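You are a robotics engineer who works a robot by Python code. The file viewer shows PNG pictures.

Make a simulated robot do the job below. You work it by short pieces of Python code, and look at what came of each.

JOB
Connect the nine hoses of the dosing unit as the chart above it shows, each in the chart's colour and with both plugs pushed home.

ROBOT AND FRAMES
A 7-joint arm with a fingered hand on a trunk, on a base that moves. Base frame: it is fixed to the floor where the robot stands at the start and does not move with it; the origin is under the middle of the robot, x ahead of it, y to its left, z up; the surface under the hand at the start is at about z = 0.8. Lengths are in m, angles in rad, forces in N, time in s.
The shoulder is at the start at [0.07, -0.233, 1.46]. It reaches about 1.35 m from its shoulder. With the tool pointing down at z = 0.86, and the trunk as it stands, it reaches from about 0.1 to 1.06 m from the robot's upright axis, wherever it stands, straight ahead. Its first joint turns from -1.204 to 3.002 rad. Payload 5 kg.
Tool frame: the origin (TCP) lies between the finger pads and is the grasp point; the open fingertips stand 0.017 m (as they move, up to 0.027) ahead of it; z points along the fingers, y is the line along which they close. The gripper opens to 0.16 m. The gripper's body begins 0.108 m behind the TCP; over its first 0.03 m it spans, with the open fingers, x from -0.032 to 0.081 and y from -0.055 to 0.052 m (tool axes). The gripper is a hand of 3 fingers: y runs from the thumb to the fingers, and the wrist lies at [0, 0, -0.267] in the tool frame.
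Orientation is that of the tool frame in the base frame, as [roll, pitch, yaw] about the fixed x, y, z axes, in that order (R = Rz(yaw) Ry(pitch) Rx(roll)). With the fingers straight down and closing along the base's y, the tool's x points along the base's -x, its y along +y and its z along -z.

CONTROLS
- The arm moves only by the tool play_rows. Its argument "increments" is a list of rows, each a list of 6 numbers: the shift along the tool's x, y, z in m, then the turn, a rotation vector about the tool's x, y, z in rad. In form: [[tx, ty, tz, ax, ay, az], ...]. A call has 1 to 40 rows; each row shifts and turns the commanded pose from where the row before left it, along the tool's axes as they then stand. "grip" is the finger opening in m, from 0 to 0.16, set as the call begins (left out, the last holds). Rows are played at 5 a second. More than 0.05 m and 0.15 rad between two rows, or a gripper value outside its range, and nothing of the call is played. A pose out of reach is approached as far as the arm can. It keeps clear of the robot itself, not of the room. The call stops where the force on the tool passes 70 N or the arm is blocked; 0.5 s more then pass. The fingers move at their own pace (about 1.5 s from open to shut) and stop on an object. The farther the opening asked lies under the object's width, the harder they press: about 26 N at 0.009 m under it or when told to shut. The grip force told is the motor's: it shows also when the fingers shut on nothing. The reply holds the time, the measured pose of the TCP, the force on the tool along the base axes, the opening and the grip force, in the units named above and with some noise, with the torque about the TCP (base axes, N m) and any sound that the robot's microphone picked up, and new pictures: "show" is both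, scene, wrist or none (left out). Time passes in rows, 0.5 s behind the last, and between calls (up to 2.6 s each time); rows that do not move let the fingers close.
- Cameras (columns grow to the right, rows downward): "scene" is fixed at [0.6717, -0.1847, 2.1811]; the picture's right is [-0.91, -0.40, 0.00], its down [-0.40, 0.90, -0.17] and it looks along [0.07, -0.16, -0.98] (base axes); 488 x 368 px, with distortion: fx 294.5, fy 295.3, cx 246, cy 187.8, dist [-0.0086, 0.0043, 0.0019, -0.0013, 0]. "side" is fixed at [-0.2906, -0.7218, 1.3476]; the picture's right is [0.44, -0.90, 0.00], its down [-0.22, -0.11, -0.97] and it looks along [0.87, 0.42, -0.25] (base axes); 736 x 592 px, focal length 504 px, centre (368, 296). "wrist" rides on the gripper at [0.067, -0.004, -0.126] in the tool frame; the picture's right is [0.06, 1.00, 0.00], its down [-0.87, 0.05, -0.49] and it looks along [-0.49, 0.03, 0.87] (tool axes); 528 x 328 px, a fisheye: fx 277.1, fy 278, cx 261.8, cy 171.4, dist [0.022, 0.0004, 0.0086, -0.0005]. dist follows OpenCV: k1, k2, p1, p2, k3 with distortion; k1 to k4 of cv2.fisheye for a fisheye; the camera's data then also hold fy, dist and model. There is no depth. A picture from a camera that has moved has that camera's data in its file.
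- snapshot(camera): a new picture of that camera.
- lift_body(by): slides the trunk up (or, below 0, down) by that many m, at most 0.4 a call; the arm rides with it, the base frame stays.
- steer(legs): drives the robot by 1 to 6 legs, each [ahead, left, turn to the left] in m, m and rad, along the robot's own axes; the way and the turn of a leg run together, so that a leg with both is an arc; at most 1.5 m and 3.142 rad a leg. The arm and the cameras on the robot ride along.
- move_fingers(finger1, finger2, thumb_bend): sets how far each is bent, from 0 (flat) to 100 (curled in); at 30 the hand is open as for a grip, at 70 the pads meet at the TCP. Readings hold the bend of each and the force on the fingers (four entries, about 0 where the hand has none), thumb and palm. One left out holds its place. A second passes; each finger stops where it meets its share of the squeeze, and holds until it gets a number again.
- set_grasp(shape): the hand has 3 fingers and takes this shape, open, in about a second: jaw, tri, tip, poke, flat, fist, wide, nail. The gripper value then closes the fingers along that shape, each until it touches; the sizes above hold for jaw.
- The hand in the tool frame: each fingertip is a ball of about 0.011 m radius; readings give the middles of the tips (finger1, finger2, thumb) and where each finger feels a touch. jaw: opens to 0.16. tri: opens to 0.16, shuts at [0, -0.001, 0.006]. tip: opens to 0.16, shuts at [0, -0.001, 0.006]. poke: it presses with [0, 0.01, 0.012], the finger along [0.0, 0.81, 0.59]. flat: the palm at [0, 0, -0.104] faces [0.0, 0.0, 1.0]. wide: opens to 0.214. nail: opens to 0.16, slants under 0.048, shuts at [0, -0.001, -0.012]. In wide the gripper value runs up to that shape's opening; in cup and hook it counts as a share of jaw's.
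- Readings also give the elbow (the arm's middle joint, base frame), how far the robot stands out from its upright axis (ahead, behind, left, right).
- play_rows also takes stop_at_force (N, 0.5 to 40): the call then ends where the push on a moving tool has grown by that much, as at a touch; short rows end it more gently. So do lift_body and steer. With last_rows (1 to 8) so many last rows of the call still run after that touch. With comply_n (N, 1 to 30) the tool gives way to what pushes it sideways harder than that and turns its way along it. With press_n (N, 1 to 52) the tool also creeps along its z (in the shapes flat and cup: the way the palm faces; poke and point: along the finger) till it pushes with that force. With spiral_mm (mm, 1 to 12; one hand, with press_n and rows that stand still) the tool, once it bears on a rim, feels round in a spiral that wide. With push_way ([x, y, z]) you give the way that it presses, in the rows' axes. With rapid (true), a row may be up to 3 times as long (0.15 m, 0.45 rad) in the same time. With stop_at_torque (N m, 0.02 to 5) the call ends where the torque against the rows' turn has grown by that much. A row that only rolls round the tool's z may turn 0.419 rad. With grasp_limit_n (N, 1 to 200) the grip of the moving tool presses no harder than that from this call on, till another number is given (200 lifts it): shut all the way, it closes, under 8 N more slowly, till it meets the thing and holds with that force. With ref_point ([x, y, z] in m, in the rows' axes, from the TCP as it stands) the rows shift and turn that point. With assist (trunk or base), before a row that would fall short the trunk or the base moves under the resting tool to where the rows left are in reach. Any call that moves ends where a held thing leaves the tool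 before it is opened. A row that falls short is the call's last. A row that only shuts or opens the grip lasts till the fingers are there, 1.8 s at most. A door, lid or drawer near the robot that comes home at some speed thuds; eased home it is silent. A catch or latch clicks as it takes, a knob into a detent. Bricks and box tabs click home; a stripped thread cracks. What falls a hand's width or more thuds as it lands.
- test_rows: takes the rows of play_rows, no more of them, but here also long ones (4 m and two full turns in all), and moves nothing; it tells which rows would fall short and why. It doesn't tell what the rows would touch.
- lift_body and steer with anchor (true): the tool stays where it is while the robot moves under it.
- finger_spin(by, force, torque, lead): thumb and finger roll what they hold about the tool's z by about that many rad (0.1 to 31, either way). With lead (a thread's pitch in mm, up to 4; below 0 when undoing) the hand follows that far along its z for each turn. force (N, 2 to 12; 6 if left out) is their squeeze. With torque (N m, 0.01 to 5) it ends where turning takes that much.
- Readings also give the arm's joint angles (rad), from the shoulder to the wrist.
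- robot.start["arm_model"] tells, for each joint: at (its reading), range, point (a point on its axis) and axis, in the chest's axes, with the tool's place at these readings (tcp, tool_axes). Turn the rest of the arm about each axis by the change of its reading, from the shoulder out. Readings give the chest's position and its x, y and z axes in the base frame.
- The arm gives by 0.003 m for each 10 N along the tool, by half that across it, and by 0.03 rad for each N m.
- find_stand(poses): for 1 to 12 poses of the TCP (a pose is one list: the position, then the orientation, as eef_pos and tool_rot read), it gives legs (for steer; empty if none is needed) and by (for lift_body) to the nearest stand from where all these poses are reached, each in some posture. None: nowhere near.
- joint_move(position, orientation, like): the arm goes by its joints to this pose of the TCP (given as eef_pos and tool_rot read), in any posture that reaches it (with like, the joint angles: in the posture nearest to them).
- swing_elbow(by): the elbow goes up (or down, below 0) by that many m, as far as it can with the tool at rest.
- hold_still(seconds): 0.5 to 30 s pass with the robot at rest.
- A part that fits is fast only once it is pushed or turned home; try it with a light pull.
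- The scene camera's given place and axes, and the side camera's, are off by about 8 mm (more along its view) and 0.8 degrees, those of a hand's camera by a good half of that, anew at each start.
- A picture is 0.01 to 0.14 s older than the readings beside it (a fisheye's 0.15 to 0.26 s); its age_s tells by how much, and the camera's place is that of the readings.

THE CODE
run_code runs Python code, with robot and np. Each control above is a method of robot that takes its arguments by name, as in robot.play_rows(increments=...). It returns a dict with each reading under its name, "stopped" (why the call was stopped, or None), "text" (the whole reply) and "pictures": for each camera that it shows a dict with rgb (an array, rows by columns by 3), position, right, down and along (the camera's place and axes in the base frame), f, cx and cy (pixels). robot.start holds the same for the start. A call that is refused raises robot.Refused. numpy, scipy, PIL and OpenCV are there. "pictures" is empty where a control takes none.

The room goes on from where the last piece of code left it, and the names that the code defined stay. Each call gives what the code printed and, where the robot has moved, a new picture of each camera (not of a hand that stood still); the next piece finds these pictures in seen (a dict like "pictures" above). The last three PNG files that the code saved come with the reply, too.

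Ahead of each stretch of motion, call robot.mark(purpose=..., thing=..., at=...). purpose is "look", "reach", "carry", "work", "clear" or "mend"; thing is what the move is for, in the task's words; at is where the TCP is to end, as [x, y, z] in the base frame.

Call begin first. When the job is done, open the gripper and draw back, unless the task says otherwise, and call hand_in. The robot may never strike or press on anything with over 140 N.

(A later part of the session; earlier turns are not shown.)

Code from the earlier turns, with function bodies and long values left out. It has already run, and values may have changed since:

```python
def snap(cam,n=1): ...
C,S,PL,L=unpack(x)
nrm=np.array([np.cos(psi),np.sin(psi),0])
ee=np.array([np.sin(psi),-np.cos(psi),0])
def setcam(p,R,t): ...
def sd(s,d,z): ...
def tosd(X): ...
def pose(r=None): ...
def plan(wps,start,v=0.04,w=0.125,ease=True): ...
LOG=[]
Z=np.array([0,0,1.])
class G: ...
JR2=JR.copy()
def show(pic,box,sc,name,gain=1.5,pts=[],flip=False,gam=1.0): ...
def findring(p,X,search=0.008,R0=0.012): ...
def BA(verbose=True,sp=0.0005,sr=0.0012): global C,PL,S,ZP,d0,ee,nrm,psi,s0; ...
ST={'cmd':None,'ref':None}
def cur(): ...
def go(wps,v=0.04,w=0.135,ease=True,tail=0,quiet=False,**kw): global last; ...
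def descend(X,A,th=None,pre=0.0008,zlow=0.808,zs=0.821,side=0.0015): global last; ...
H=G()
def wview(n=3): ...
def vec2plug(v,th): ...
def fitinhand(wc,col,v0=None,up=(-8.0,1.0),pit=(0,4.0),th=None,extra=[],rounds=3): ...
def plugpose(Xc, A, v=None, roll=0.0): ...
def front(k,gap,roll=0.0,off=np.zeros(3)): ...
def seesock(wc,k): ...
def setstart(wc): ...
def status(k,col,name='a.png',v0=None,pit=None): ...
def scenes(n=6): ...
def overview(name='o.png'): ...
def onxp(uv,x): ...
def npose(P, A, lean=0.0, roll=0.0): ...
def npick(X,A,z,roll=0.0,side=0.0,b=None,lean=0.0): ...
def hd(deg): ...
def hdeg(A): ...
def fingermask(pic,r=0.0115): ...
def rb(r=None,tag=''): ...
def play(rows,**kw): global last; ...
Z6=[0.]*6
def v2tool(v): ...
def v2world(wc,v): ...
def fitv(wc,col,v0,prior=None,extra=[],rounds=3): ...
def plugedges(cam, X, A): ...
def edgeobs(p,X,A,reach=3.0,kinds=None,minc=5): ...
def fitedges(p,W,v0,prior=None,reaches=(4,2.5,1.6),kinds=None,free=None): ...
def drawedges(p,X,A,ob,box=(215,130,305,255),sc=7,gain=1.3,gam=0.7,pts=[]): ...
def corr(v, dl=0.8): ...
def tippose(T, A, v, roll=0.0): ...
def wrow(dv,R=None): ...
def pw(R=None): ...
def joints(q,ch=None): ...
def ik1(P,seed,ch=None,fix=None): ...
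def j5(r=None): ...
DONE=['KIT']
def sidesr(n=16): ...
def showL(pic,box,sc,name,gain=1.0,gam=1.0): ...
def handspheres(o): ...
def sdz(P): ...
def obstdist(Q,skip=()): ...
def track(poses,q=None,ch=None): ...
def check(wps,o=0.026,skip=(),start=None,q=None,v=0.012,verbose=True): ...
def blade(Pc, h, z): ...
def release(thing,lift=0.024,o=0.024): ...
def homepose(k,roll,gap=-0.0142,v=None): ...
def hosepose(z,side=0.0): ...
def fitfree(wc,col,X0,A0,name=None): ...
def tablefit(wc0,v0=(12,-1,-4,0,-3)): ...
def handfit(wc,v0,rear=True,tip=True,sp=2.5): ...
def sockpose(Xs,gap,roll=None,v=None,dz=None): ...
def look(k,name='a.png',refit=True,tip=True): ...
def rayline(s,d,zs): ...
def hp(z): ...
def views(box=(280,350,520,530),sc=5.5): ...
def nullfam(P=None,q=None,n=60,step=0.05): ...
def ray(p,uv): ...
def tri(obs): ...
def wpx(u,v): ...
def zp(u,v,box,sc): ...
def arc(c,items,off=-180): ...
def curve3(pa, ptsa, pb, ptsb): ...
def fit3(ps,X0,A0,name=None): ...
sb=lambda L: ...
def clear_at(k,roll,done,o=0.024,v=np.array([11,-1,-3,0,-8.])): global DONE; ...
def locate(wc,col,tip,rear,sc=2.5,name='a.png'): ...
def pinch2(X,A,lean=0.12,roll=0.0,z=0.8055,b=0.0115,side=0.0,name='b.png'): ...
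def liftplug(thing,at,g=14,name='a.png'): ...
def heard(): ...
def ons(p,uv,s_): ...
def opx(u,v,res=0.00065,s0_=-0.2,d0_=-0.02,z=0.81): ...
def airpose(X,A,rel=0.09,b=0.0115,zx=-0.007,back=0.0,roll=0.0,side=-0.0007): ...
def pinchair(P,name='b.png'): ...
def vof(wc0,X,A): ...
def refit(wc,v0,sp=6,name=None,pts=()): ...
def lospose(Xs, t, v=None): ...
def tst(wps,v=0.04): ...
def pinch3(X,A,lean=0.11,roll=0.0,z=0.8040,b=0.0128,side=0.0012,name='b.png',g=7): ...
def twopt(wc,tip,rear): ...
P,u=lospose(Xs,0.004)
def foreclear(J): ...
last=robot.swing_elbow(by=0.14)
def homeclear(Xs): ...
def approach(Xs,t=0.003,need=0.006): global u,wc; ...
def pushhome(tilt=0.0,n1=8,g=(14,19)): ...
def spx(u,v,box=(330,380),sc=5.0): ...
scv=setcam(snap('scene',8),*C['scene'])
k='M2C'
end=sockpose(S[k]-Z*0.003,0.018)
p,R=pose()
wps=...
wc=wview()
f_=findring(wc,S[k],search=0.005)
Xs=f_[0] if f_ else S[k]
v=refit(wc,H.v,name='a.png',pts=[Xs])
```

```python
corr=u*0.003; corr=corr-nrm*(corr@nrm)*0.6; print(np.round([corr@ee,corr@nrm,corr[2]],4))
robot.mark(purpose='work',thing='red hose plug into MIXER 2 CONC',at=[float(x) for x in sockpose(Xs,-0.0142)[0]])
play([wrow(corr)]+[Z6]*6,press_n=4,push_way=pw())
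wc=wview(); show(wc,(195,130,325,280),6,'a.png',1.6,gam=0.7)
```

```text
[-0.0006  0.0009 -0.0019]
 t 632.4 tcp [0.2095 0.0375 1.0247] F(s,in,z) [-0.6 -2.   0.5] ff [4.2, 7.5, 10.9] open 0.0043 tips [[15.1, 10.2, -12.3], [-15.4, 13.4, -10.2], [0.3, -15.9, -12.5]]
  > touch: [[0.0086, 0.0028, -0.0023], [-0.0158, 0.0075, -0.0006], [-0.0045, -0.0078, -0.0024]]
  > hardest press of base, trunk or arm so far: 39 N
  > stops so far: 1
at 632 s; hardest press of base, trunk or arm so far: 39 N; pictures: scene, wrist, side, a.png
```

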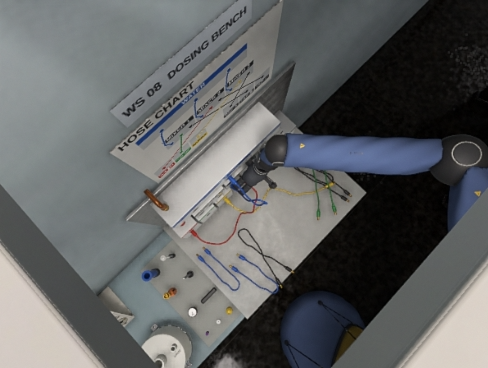

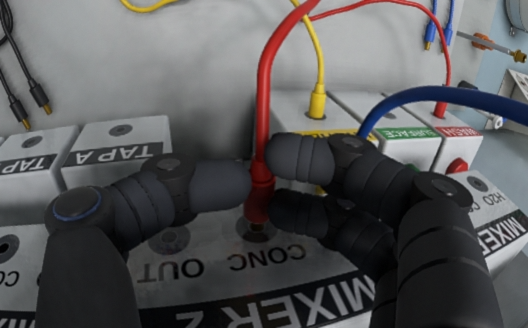

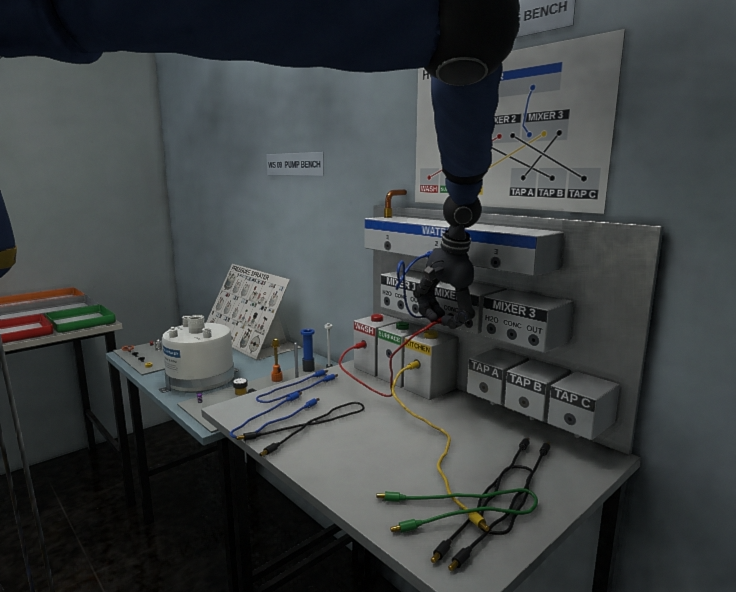

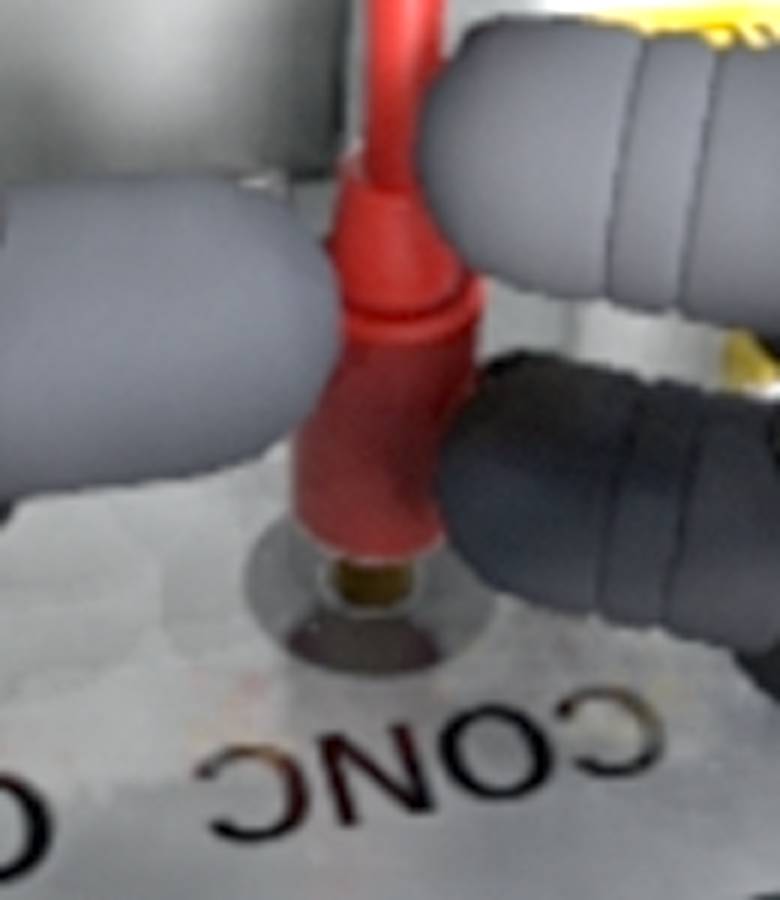

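```python
w=pushhome(tilt=0.03)
```

```text
t 634.3 tcp [0.2103 0.0325 1.0247] F(s,in,z) [-0.9 -5.3 -0.3] ff [5.7, 8.6, 12.6] open 0.0042 tips [[14.2, 9.6, -12.0], [-15.4, 13.4, -10.2], [0.3, -15.9, -12.5]]
  > touch: [[0.0097, 0.0028, -0.0024], [-0.0191, 0.0067, -0.0007], [-0.0048, -0.0082, -0.0025]]
  > hardest press of base, trunk or arm so far: 39 N
  > stops so far: 1
 t 637.0 tcp [0.2104 0.0245 1.0257] F(s,in,z) [ -1.3 -12.    0.8] ff [9.2, 11.2, 17.8] open 0.0034 tips [[15.2, 10.6, -10.7], [-15.1, 15.1, -10.2], [0.3, -15.9, -12.5]]
  > touch: [[0.0089, 0.0041, -0.0018], [-0.0147, 0.0071, -0.0011], [-0.0041, -0.0087, -0.002]]
  > heard: snap
  > hardest press of base, trunk or arm so far: 39 N
  > stops so far: 1
['heard: snap'] [0.294 0.08  1.372]
at 637 s; hardest press of base, trunk or arm so far: 39 N; pictures: scene, wrist, side, a.png
```

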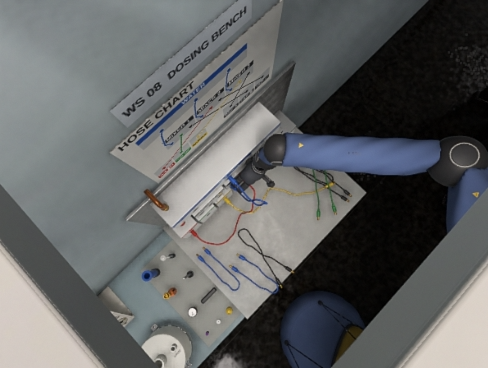

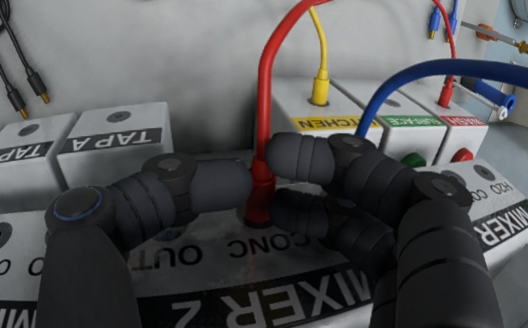

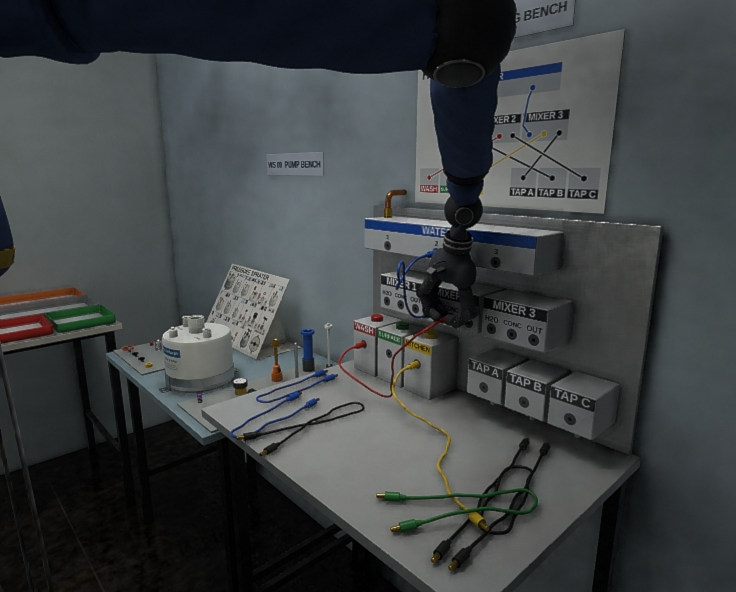

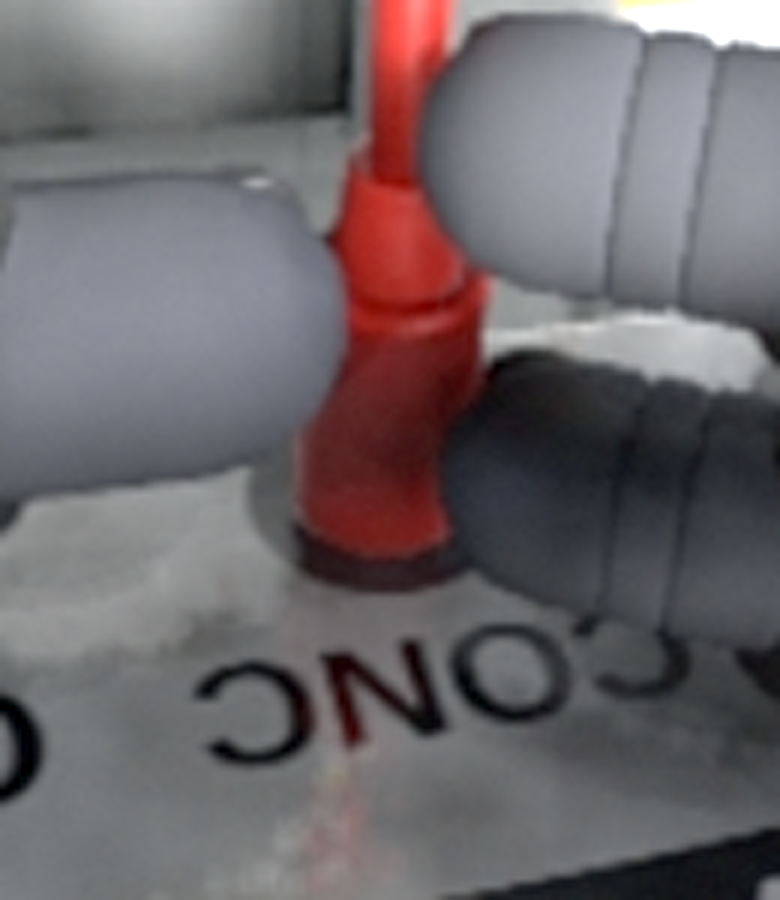

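```python
release('red hose plug',o=0.02); DONE.append('M2C')
p,R=pose()
XG=sd(0.365,0.335,ZP); AG=hd(133)
end=npick(XG,AG,0.84,b=0.0128,lean=0.11)
wps=[(p+ee*0.045-nrm*0.025+Z*0.004,R),npose(sd(0.325,0.13,1.03),hd(20),lean=0.12,roll=0.15),npose(sd(0.36,0.24,0.94),hd(80),lean=0.11),end]
print(tst(wps)); check(wps,o=0.024)
robot.mark(purpose='reach',thing='green hose plug',at=[float(v) for v in end[0]])
go(wps,v=0.035,w=0.14,tail=3,grip=0.024)
wc=views((300,280,540,540),4.2)
```

```text
t 638.9 tcp [0.2162 0.0303 1.0484] F(s,in,z) [-0.3 -0.1  0.1] ff [0.0, 0.0, 0.0] open 0.0212 tips [[15.5, 21.8, -11.1], [-14.9, 22.0, -11.1], [-1.0, -23.0, -12.7]]
  > hardest press of base, trunk or arm so far: 39 N
  > stops so far: 1
every row is in reach
37 steps; {'mixers': (10, 'frontf', 0), 'water': (18, 'frontf', 0), 'M2C': (25, 'frontf', 0)} q end [ 1.39  1.37 -2.16  1.78 -0.82 -0.07 -1.6 ] min margin j5 0.38 j5 [0.408 0.295 1.198]
 t 644.1 tcp [0.3752 0.3256 0.8411] F(s,in,z) [-0.2 -0.1 -0.2] ff [0.0, 0.0, 0.0] open 0.0233 tips [[15.3, 23.2, -11.1], [-14.9, 22.0, -11.1], [-0.3, -24.3, -13.0]]
  > hardest press of base, trunk or arm so far: 39 N
  > stops so far: 1
at 644 s; hardest press of base, trunk or arm so far: 39 N; pictures: scene, wrist, side, a.png, b.png, c.png
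```

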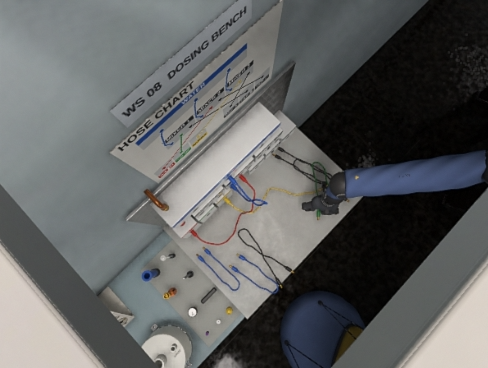

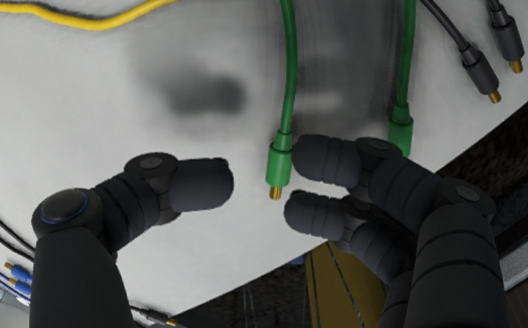

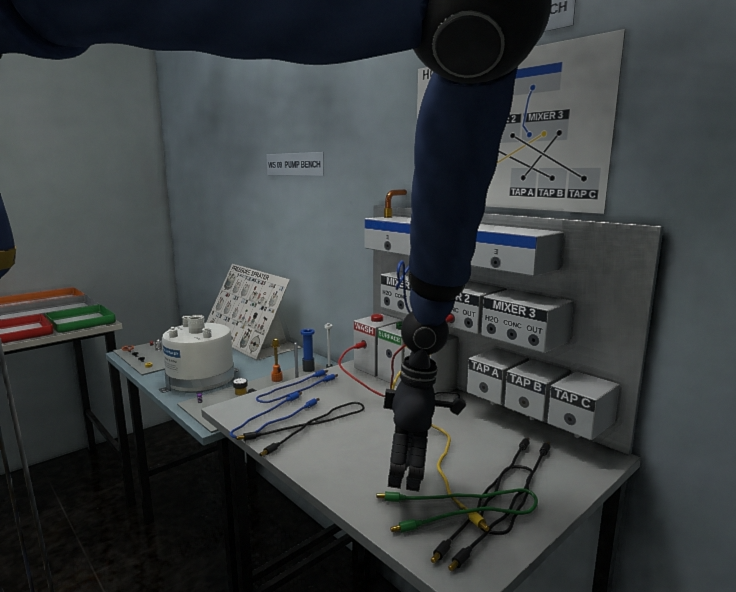

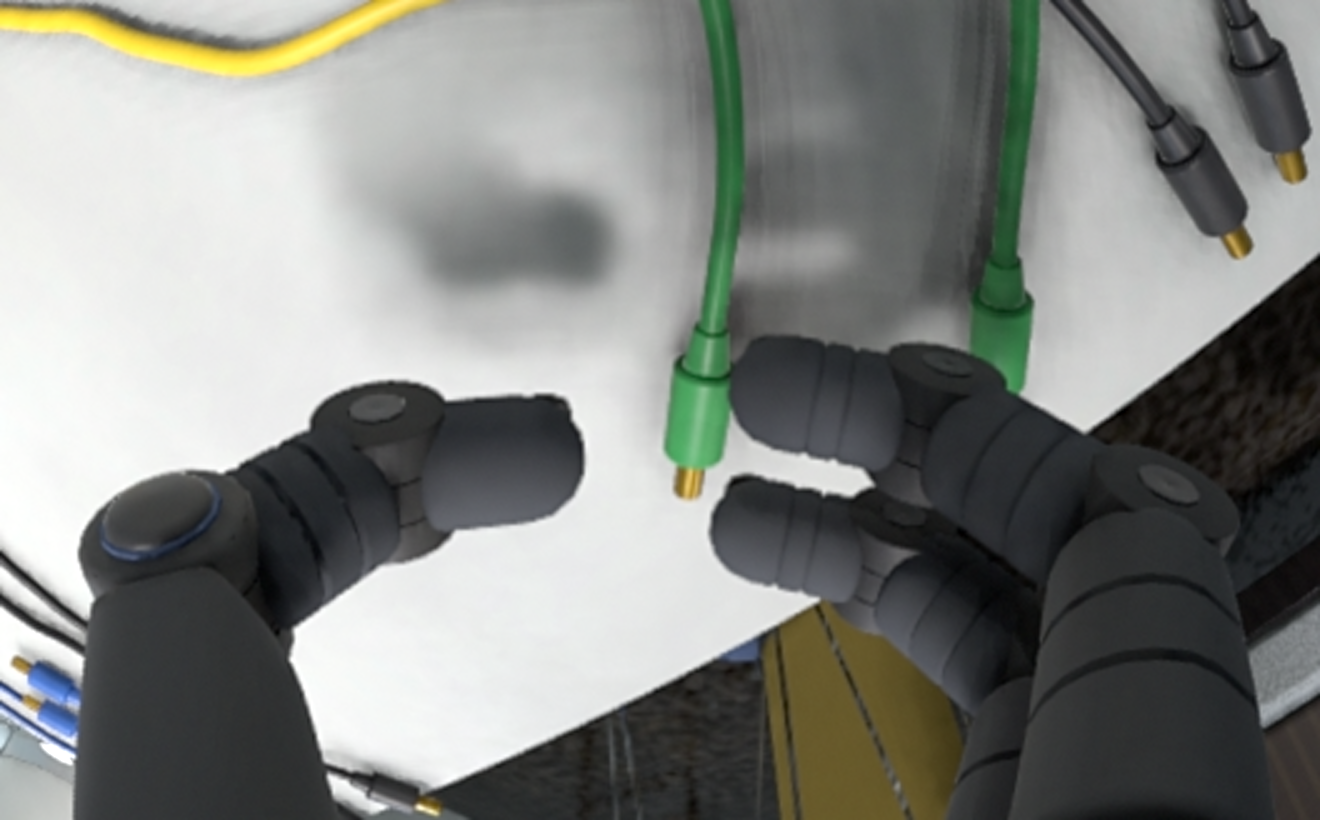

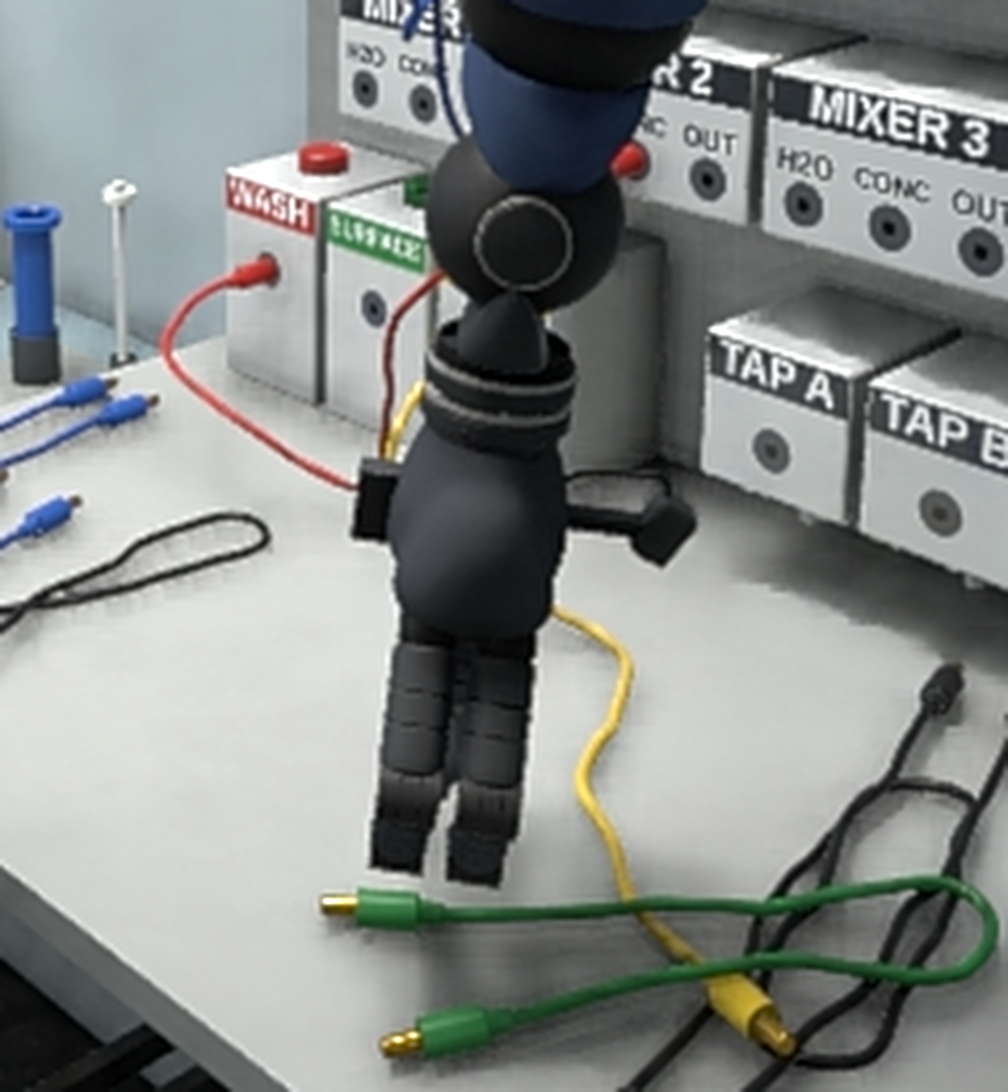

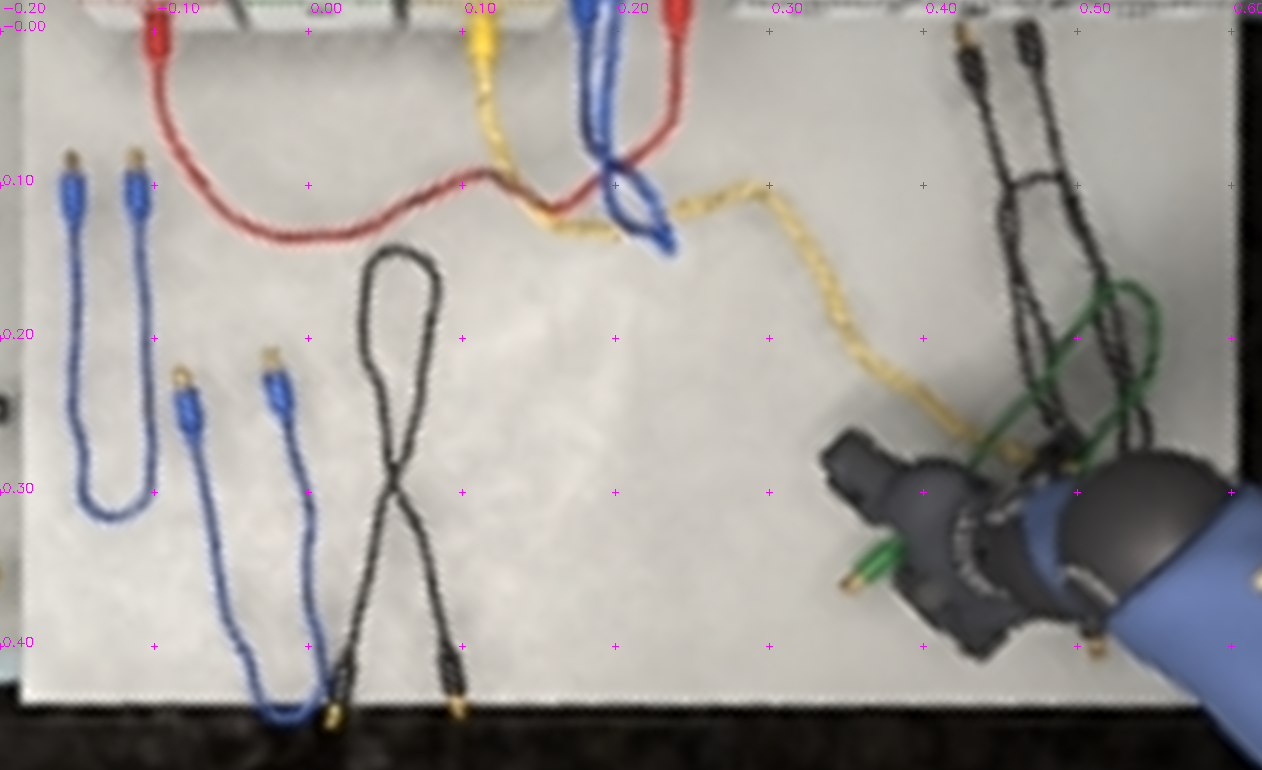

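```python
X,A=locate(wc,'G',(688,498),(712,332))
setstart(wc)
P=npick(X,A,0.8042,side=0.0012,b=0.0126,lean=0.11)
H.v=np.array([13.1,0.3,-1.5,0,-6.]); H.roll=0.0; k='SURF'
def gpath(P): return [(P[0]+Z*0.03,P[1]),npose(sd(0.335,0.285,0.90),hd(112),lean=0.2),npose(sd(0.22,0.245,0.93),hd(80),lean=0.25),npose(sd(0.085,0.215,0.925),hd(45),lean=0.22),npose(sd(0.02,0.135,0.905),hd(12),lean=0.16),sockpose(S[k]-Z*0.003,0.022)]
wps=[P]+gpath(P)+[sockpose(S[k],-0.0142)]
q=check(wps,o=0.016); J=track(plan(wps,cur(),0.012,0.1,False))[-1][1]; print('fore',foreclear(J),'elbow z',J[3][2],last['elbow'])
```

```text
fit [0.3717 0.3469 0.8085] 132.1 pitch 0.9 vs area fit [ 0.4 -0.5  0. ] 0.5 res 0.2 58 in tool [-13.   13.1  33.9]
55 steps; {'tanks': (-1, 'frontf', 54), 'mixers': (5, 'palm-150', 54), 'water': (-15, 'j5', 54), 'table': (7, 'rearf', 2)} q end [ 1.34  0.68 -1.83  1.21 -1.07 -0.12  0.92] min margin j3 0.39 j5 [0.017 0.054 1.241]
fore -0.01496944882664384 elbow z 1.4215534154005165 [0.1525, -0.5844, 1.4946]
at 644 s; hardest press of base, trunk or arm so far: 39 N; pictures: a.png
```

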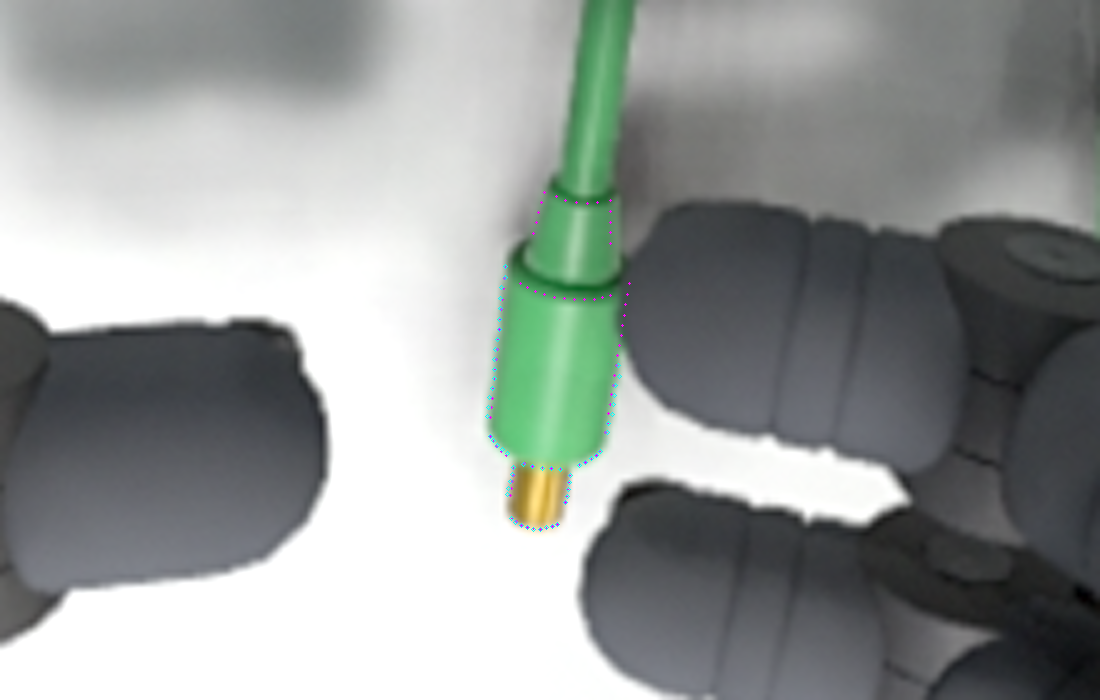

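```python
for k in ('SURF','TA','TB','TC'):
    Ph=sockpose(S[k],-0.0142,roll=0.0)
    qq=track(plan([npose(sd(tosd(S[k])[0],0.2,0.93),hd(30)),Ph],cur(),0.02,0.1,False))[-1][0]
    fam=nullfam(Ph,qq,n=24,step=0.06); print(k)
    for i,q_,el,j in fam[::4]:
        J=track([Ph],q_)[0][1]; mg=np.minimum(q_-JR2[:,0],JR2[:,1]-q_)
        print('  ',i,'elbow',tosd(el).round(2),'j5',j.round(3),'fore %.0f'%(foreclear(J)*1000),'margin j%d %.2f'%(mg.argmin()+1,mg.min()))
```

```text
SURF
   -24 elbow [0.16 0.28 1.58] j5 [0.008 0.087 1.235] fore 18 margin j3 -0.22
   -20 elbow [0.2  0.28 1.56] j5 [0.006 0.083 1.236] fore 14 margin j3 -0.08
   -16 elbow [0.23 0.28 1.54] j5 [0.006 0.078 1.238] fore 9 margin j3 0.08
   -12 elbow [0.25 0.29 1.51] j5 [0.006 0.072 1.239] fore 3 margin j3 0.24
   -8 elbow [0.28 0.29 1.48] j5 [0.009 0.066 1.241] fore -3 margin j3 0.40
   -4 elbow [0.29 0.3  1.45] j5 [0.013 0.06  1.241] fore -9 margin j5 0.48
   1 elbow [0.31 0.31 1.41] j5 [0.019 0.052 1.241] fore -17 margin j5 0.37
   5 elbow [0.32 0.32 1.38] j5 [0.025 0.046 1.24 ] fore -23 margin j5 0.29
   9 elbow [0.32 0.34 1.35] j5 [0.032 0.041 1.238] fore -28 margin j5 0.22
   13 elbow [0.32 0.35 1.32] j5 [0.04  0.036 1.235] fore -33 margin j5 0.16
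   17 elbow [0.31 0.36 1.29] j5 [0.049 0.032 1.231] fore -37 margin j5 0.09
   21 elbow [0.3  0.37 1.26] j5 [0.057 0.028 1.225] fore -41 margin j5 0.03
TA
   -24 elbow [0.36 0.32 1.59] j5 [0.299 0.086 1.238] fore 17 margin j3 -0.36
   -20 elbow [0.39 0.33 1.57] j5 [0.298 0.082 1.239] fore 13 margin j3 -0.21
   -16 elbow [0.42 0.34 1.55] j5 [0.299 0.078 1.24 ] fore 9 margin j3 -0.05
   -12 elbow [0.44 0.35 1.53] j5 [0.3   0.074 1.242] fore 5 margin j3 0.12
   -8 elbow [0.46 0.37 1.5 ] j5 [0.303 0.07  1.243] fore 1 margin j3 0.30
   -4 elbow [0.48 0.38 1.48] j5 [0.307 0.066 1.244] fore -3 margin j3 0.48
   1 elbow [0.49 0.39 1.45] j5 [0.312 0.061 1.244] fore -7 margin j5 0.49
   5 elbow [0.5  0.4  1.42] j5 [0.318 0.058 1.244] fore -10 margin j5 0.42
   9 elbow [0.5  0.41 1.4 ] j5 [0.323 0.056 1.244] fore -13 margin j5 0.36
   13 elbow [0.5  0.42 1.38] j5 [0.329 0.054 1.243] fore -15 margin j5 0.30
   17 elbow [0.5  0.43 1.35] j5 [0.336 0.052 1.241] fore -17 margin j5 0.24
   21 elbow [0.49 0.44 1.32] j5 [0.344 0.05  1.238] fore -19 margin j5 0.18
TB
   -24 elbow [0.41 0.34 1.58] j5 [0.394 0.089 1.236] fore 20 margin j3 -0.39
   -20 elbow [0.44 0.35 1.56] j5 [0.393 0.085 1.237] fore 16 margin j3 -0.24
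   -16 elbow [0.47 0.37 1.55] j5 [0.393 0.08  1.239] fore 11 margin j3 -0.08
   -12 elbow [0.48 0.38 1.53] j5 [0.395 0.076 1.24 ] fore 7 margin j3 0.09
   -8 elbow [0.5  0.39 1.5 ] j5 [0.397 0.072 1.242] fore 3 margin j3 0.26
   -4 elbow [0.51 0.4  1.48] j5 [0.401 0.069 1.243] fore -0 margin j3 0.45
   1 elbow [0.52 0.42 1.46] j5 [0.406 0.065 1.244] fore -4 margin j5 0.53
   5 elbow [0.53 0.42 1.44] j5 [0.411 0.063 1.244] fore -6 margin j5 0.46
   9 elbow [0.53 0.43 1.41] j5 [0.417 0.06  1.244] fore -8 margin j5 0.40
   13 elbow [0.53 0.44 1.39] j5 [0.423 0.059 1.244] fore -9 margin j5 0.34
   17 elbow [0.53 0.45 1.37] j5 [0.429 0.057 1.243] fore -8 margin j5 0.29
   21 elbow [0.53 0.46 1.35] j5 [0.437 0.057 1.241] fore -6 margin j5 0.23
TC
   -24 elbow [0.45 0.36 1.56] j5 [0.486 0.093 1.232] fore 51 margin j3 -0.42
   -20 elbow [0.48 0.37 1.55] j5 [0.485 0.088 1.234] fore 47 margin j3 -0.27
   -16 elbow [0.5  0.39 1.53] j5 [0.485 0.083 1.236] fore 43 margin j3 -0.11
   -12 elbow [0.51 0.4  1.52] j5 [0.486 0.079 1.238] fore 41 margin j3 0.06
   -8 elbow [0.52 0.41 1.5 ] j5 [0.489 0.075 1.239] fore 40 margin j3 0.23
   -4 elbow [0.53 0.42 1.48] j5 [0.492 0.071 1.241] fore 40 margin j3 0.42
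   1 elbow [0.54 0.43 1.46] j5 [0.497 0.068 1.242] fore 42 margin j5 0.56
   5 elbow [0.55 0.44 1.44] j5 [0.502 0.065 1.243] fore 45 margin j5 0.49
   9 elbow [0.55 0.45 1.42] j5 [0.508 0.064 1.244] fore 48 margin j5 0.43
   13 elbow [0.55 0.46 1.4 ] j5 [0.514 0.062 1.244] fore 53 margin j5 0.38
   17 elbow [0.55 0.46 1.38] j5 [0.521 0.062 1.244] fore 58 margin j5 0.33
   21 elbow [0.55 0.47 1.36] j5 [0.528 0.061 1.242] fore 65 margin j5 0.28
at 644 s; hardest press of base, trunk or arm so far: 39 N; pictures: none, as the robot has not moved
```

```python
setstart(wc); k='SURF'
robot.mark(purpose='reach',thing='green hose plug',at=[float(v) for v in P[0]])
wc0=pinch3(X,A,lean=0.12,roll=0.02,z=0.8042,b=0.0126)
```

```text
t 646.4 tcp [0.3807 0.3401 0.8028] F(s,in,z) [ 0.1  0.1 -0.2] ff [0.1, 0.0, 0.1] open 0.0233 tips [[15.3, 23.2, -11.1], [-14.9, 22.0, -11.1], [-0.3, -24.3, -13.0]]
  > hardest press of base, trunk or arm so far: 39 N
  > stops so far: 1
 t 648.5 tcp [0.3807 0.3401 0.8029] F(s,in,z) [-0.  -0.   0.6] ff [2.5, 3.2, 6.8] open 0.0037 tips [[15.6, 8.0, -11.0], [-15.4, 14.1, -11.1], [-0.1, -16.4, -13.1]]
  > touch: [[0.0092, 0.0008, -0.0026], [-0.0201, 0.0057, -0.0026], [-0.0022, -0.0091, -0.004]]
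  > hardest press of base, trunk or arm so far: 39 N
  > stops so far: 1
on bench v [13.8  0.  -1.9  1.4 -6.2] world pitch 0.5 res 0.37 41
at 648 s; hardest press of base, trunk or arm so far: 39 N; pictures: scene, wrist, side, b.png
```

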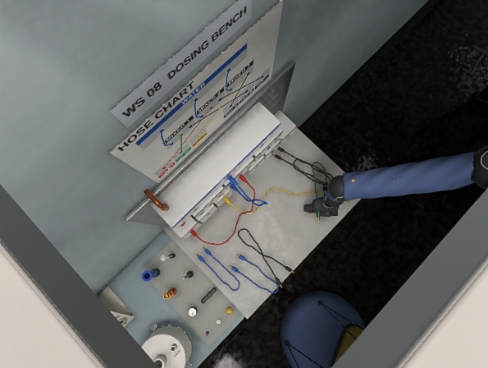

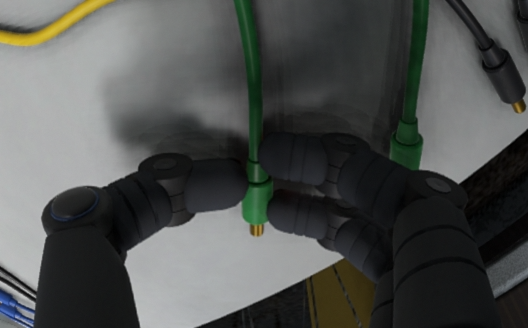

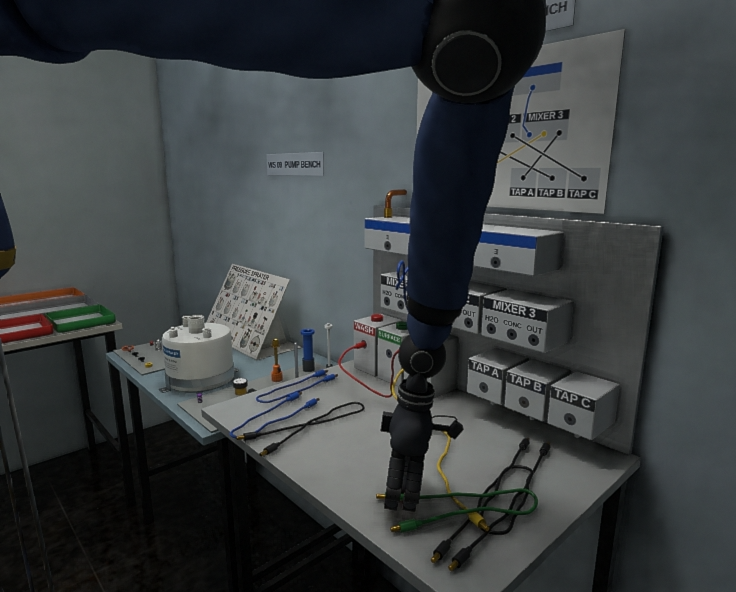

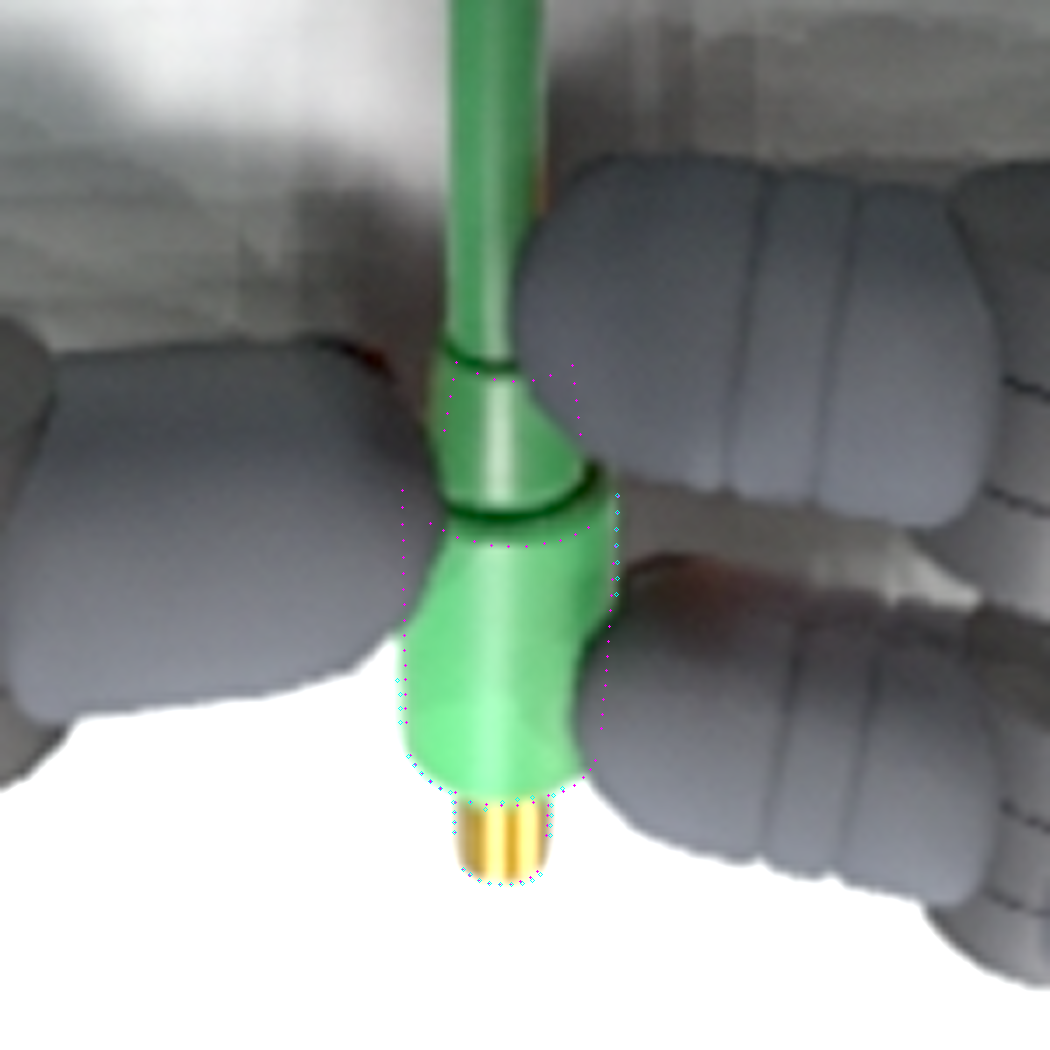

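```python
H.roll=0.0; H.dz=0.0
wps=gpath(pose())[:-1]+[sockpose(S[k]-Z*0.003,0.028)]
print(tst(wps,0.03))
robot.mark(purpose='carry',thing='green hose plug',at=[float(v) for v in sockpose(S[k],-0.0142)[0]])
go(wps,v=0.025,w=0.11,tail=3,grip=0.0,grasp_limit_n=11)
def atsock(k):
    global wc,Xs,v
    wc=wview(); f_=findring(wc,S[k],search=0.005); print('ring',f_ and (((tosd(f_[0])-tosd(S[k]))*1000).round(1),np.round(f_[1:],2))); Xs=f_[0] if f_ else S[k]
    v=refit(wc,H.v,name='a.png',pts=[Xs]); print('home clear',round(homeclear(Xs),3),'elbow',last['elbow'],'q',last['joint angles'])
atsock(k)
```

```text
every row is in reach
 t 654.8 tcp [0.012  0.0674 0.8804] F(s,in,z) [ 0.7 -0.  -0.2] ff [4.3, 5.5, 10.6] open 0.0017 tips [[14.9, 8.5, -9.5], [-15.4, 14.1, -11.1], [-0.3, -17.0, -12.5]]
  > touch: [[0.0092, 0.0009, -0.0024], [-0.02, 0.007, -0.0025], [-0.0049, -0.0089, -0.0029]]
  > hardest press of base, trunk or arm so far: 39 N
  > stops so far: 1
ring (array([-0.4,  0. ,  0.1]), array([12.13, 72.  ,  0.04]))
refit [13.8 -0.1 -0.7  1.6 -4.5] score 47.3 {0: (12, -0.06), 1: (7, 0.18), 2: (5, -0.21), 3: (5, -1.39), 4: (10, -0.0), 5: (9, -0.05)}
home clear -0.015 elbow [0.4417, -0.3899, 1.4215] q [1.312, 0.737, -1.784, 1.363, -1.091, -0.216, 1.012]
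at 655 s; hardest press of base, trunk or arm so far: 39 N; pictures: scene, wrist, side, a.png
```

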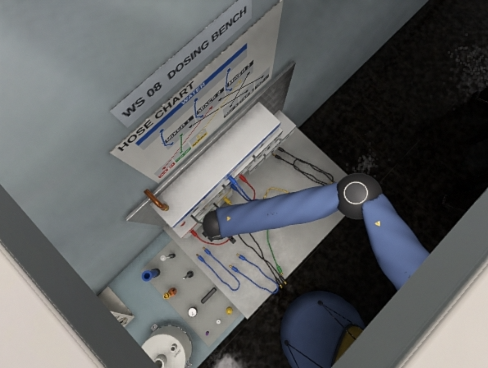

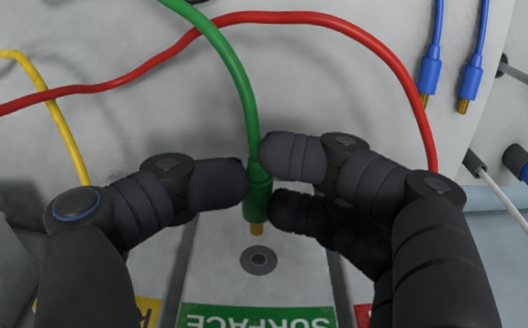

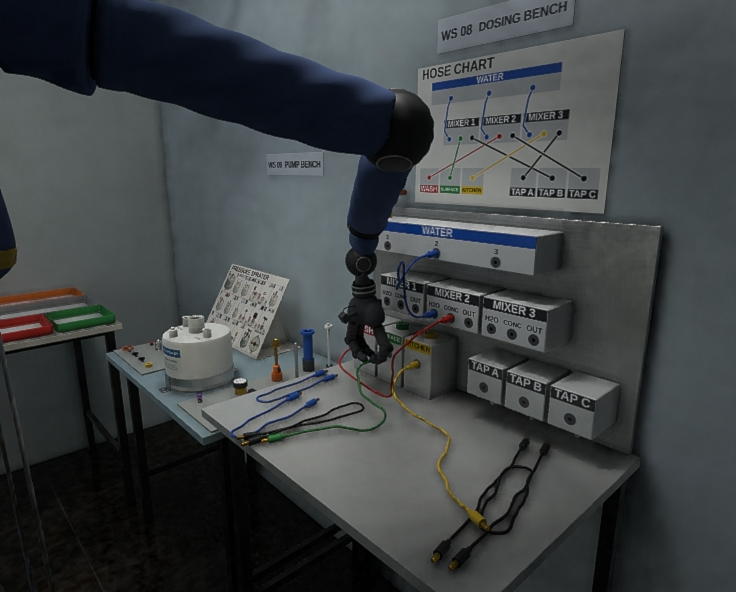

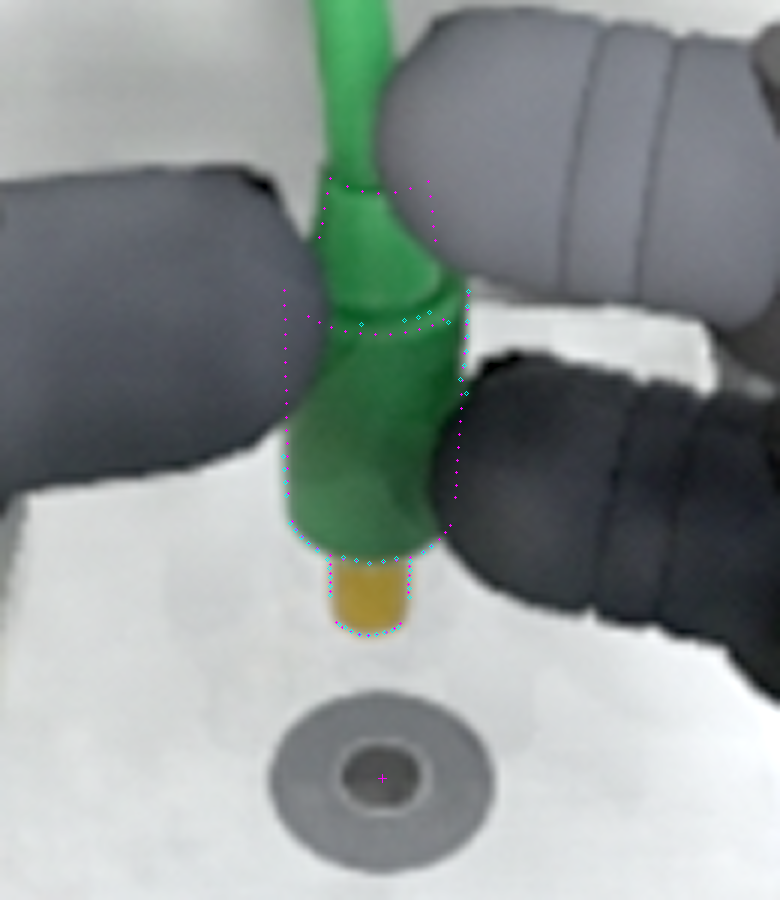

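```python
H.v=v
last=robot.swing_elbow(by=0.12); LOG.append(last); ST['cmd']=None; rb()
atsock(k)
if homeclear(Xs)>0.005:
    H.v=(v+H.v)/2; approach(Xs,need=0.005)
```

```text
t 656.6 tcp [0.0118 0.0672 0.8807] F(s,in,z) [-0.8  0.1 -0.1] ff [4.3, 5.3, 10.4] open 0.0017 tips [[14.7, 7.7, -10.8], [-15.4, 14.1, -11.1], [-0.3, -17.0, -12.5]]
  > touch: [[0.0089, 0.0008, -0.0018], [-0.019, 0.0076, -0.0026], [-0.0053, -0.0091, -0.0029]]
  > hardest press of base, trunk or arm so far: 39 N
  > stops so far: 1
ring (array([-0.5,  0. ,  0.3]), array([12.12, 72.  ,  0.05]))
refit [13.8  0.  -0.5  1.8 -4.3] score 43.8 {0: (11, 0.03), 1: (6, 0.27), 2: (5, -0.09), 3: (4, -1.42), 4: (10, 0.02), 5: (9, -0.08)}
home clear 0.006 elbow [0.5003, -0.3374, 1.5413] q [1.635, 0.588, -2.428, 1.426, -0.73, 0.04, 1.283]
forearm clearance at home 6 mm
 t 658.0 tcp [0.0097 0.0422 0.8825] F(s,in,z) [ 0.2 -0.2 -0.3] ff [4.3, 5.3, 10.2] open 0.0017 tips [[14.7, 7.7, -10.8], [-15.4, 14.1, -11.1], [-0.3, -17.0, -12.5]]
  > touch: [[0.0092, 0.0011, -0.0021], [-0.02, 0.0072, -0.0017], [-0.0048, -0.0093, -0.0031]]
  > hardest press of base, trunk or arm so far: 39 N
  > stops so far: 1
tip-ring [-0.5  1.4  0.7] dir [0.1 1.4] home clear 0.002
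at 658 s; hardest press of base, trunk or arm so far: 39 N; pictures: scene, wrist, side, a.png
```

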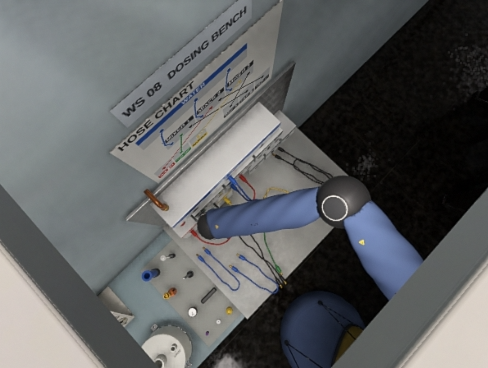

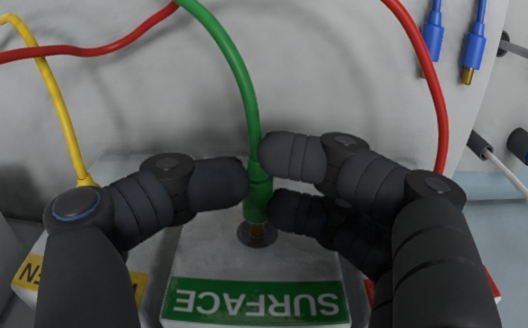

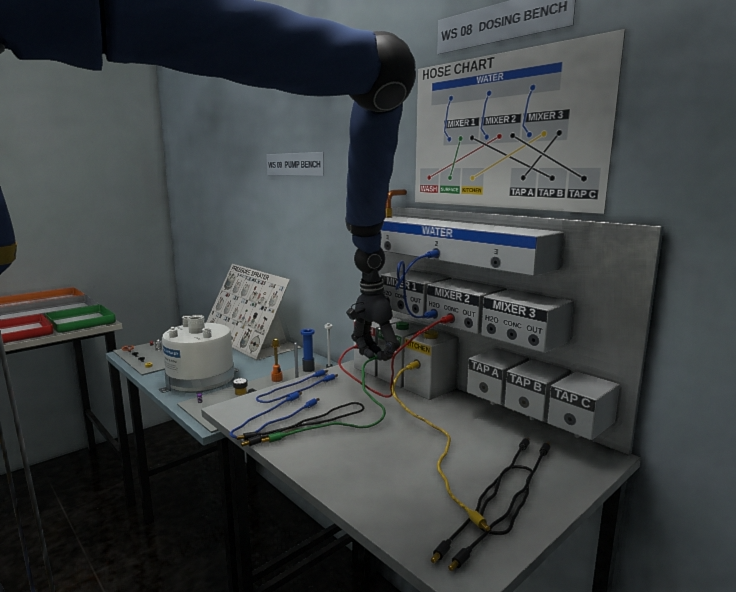

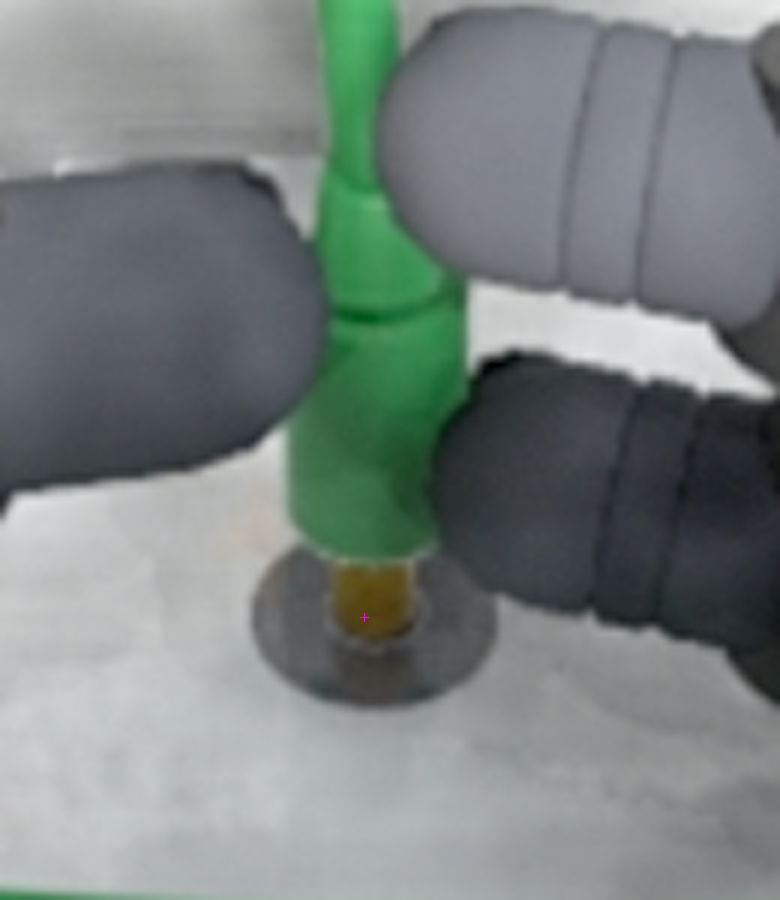

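```python
def enter(thing,ds=0.0,dz=0.0,t=0.003,n=6):
    global wc
    corr=u*t; corr=corr-nrm*(corr@nrm)*0.6+ee*ds+Z*dz
    robot.mark(purpose='work',thing=thing,at=[float(x) for x in sockpose(Xs,-0.0142)[0]])
    play([wrow(corr)]+[Z6]*n,press_n=4,push_way=pw())
    wc=wview(); show(wc,(195,130,325,280),6,'a.png',1.6,gam=0.7); print('home clear',round(homeclear(Xs),3),'j5',j5().round(3))
enter('green hose plug into SURFACE',t=0.0022)
```

```text
t 659.8 tcp [0.0096 0.0362 0.8825] F(s,in,z) [-0.2 -1.7  0.2] ff [4.3, 6.5, 12.2] open 0.0017 tips [[14.7, 7.7, -10.8], [-15.4, 14.1, -11.1], [-0.3, -17.0, -12.5]]
  > touch: [[0.0093, 0.0006, -0.0016], [-0.0209, 0.0066, -0.0026], [-0.0056, -0.0096, -0.0026]]
  > hardest press of base, trunk or arm so far: 39 N
  > stops so far: 1
home clear 0.001 j5 [0.005 0.079 1.241]
at 660 s; hardest press of base, trunk or arm so far: 39 N; pictures: scene, wrist, side, a.png
```

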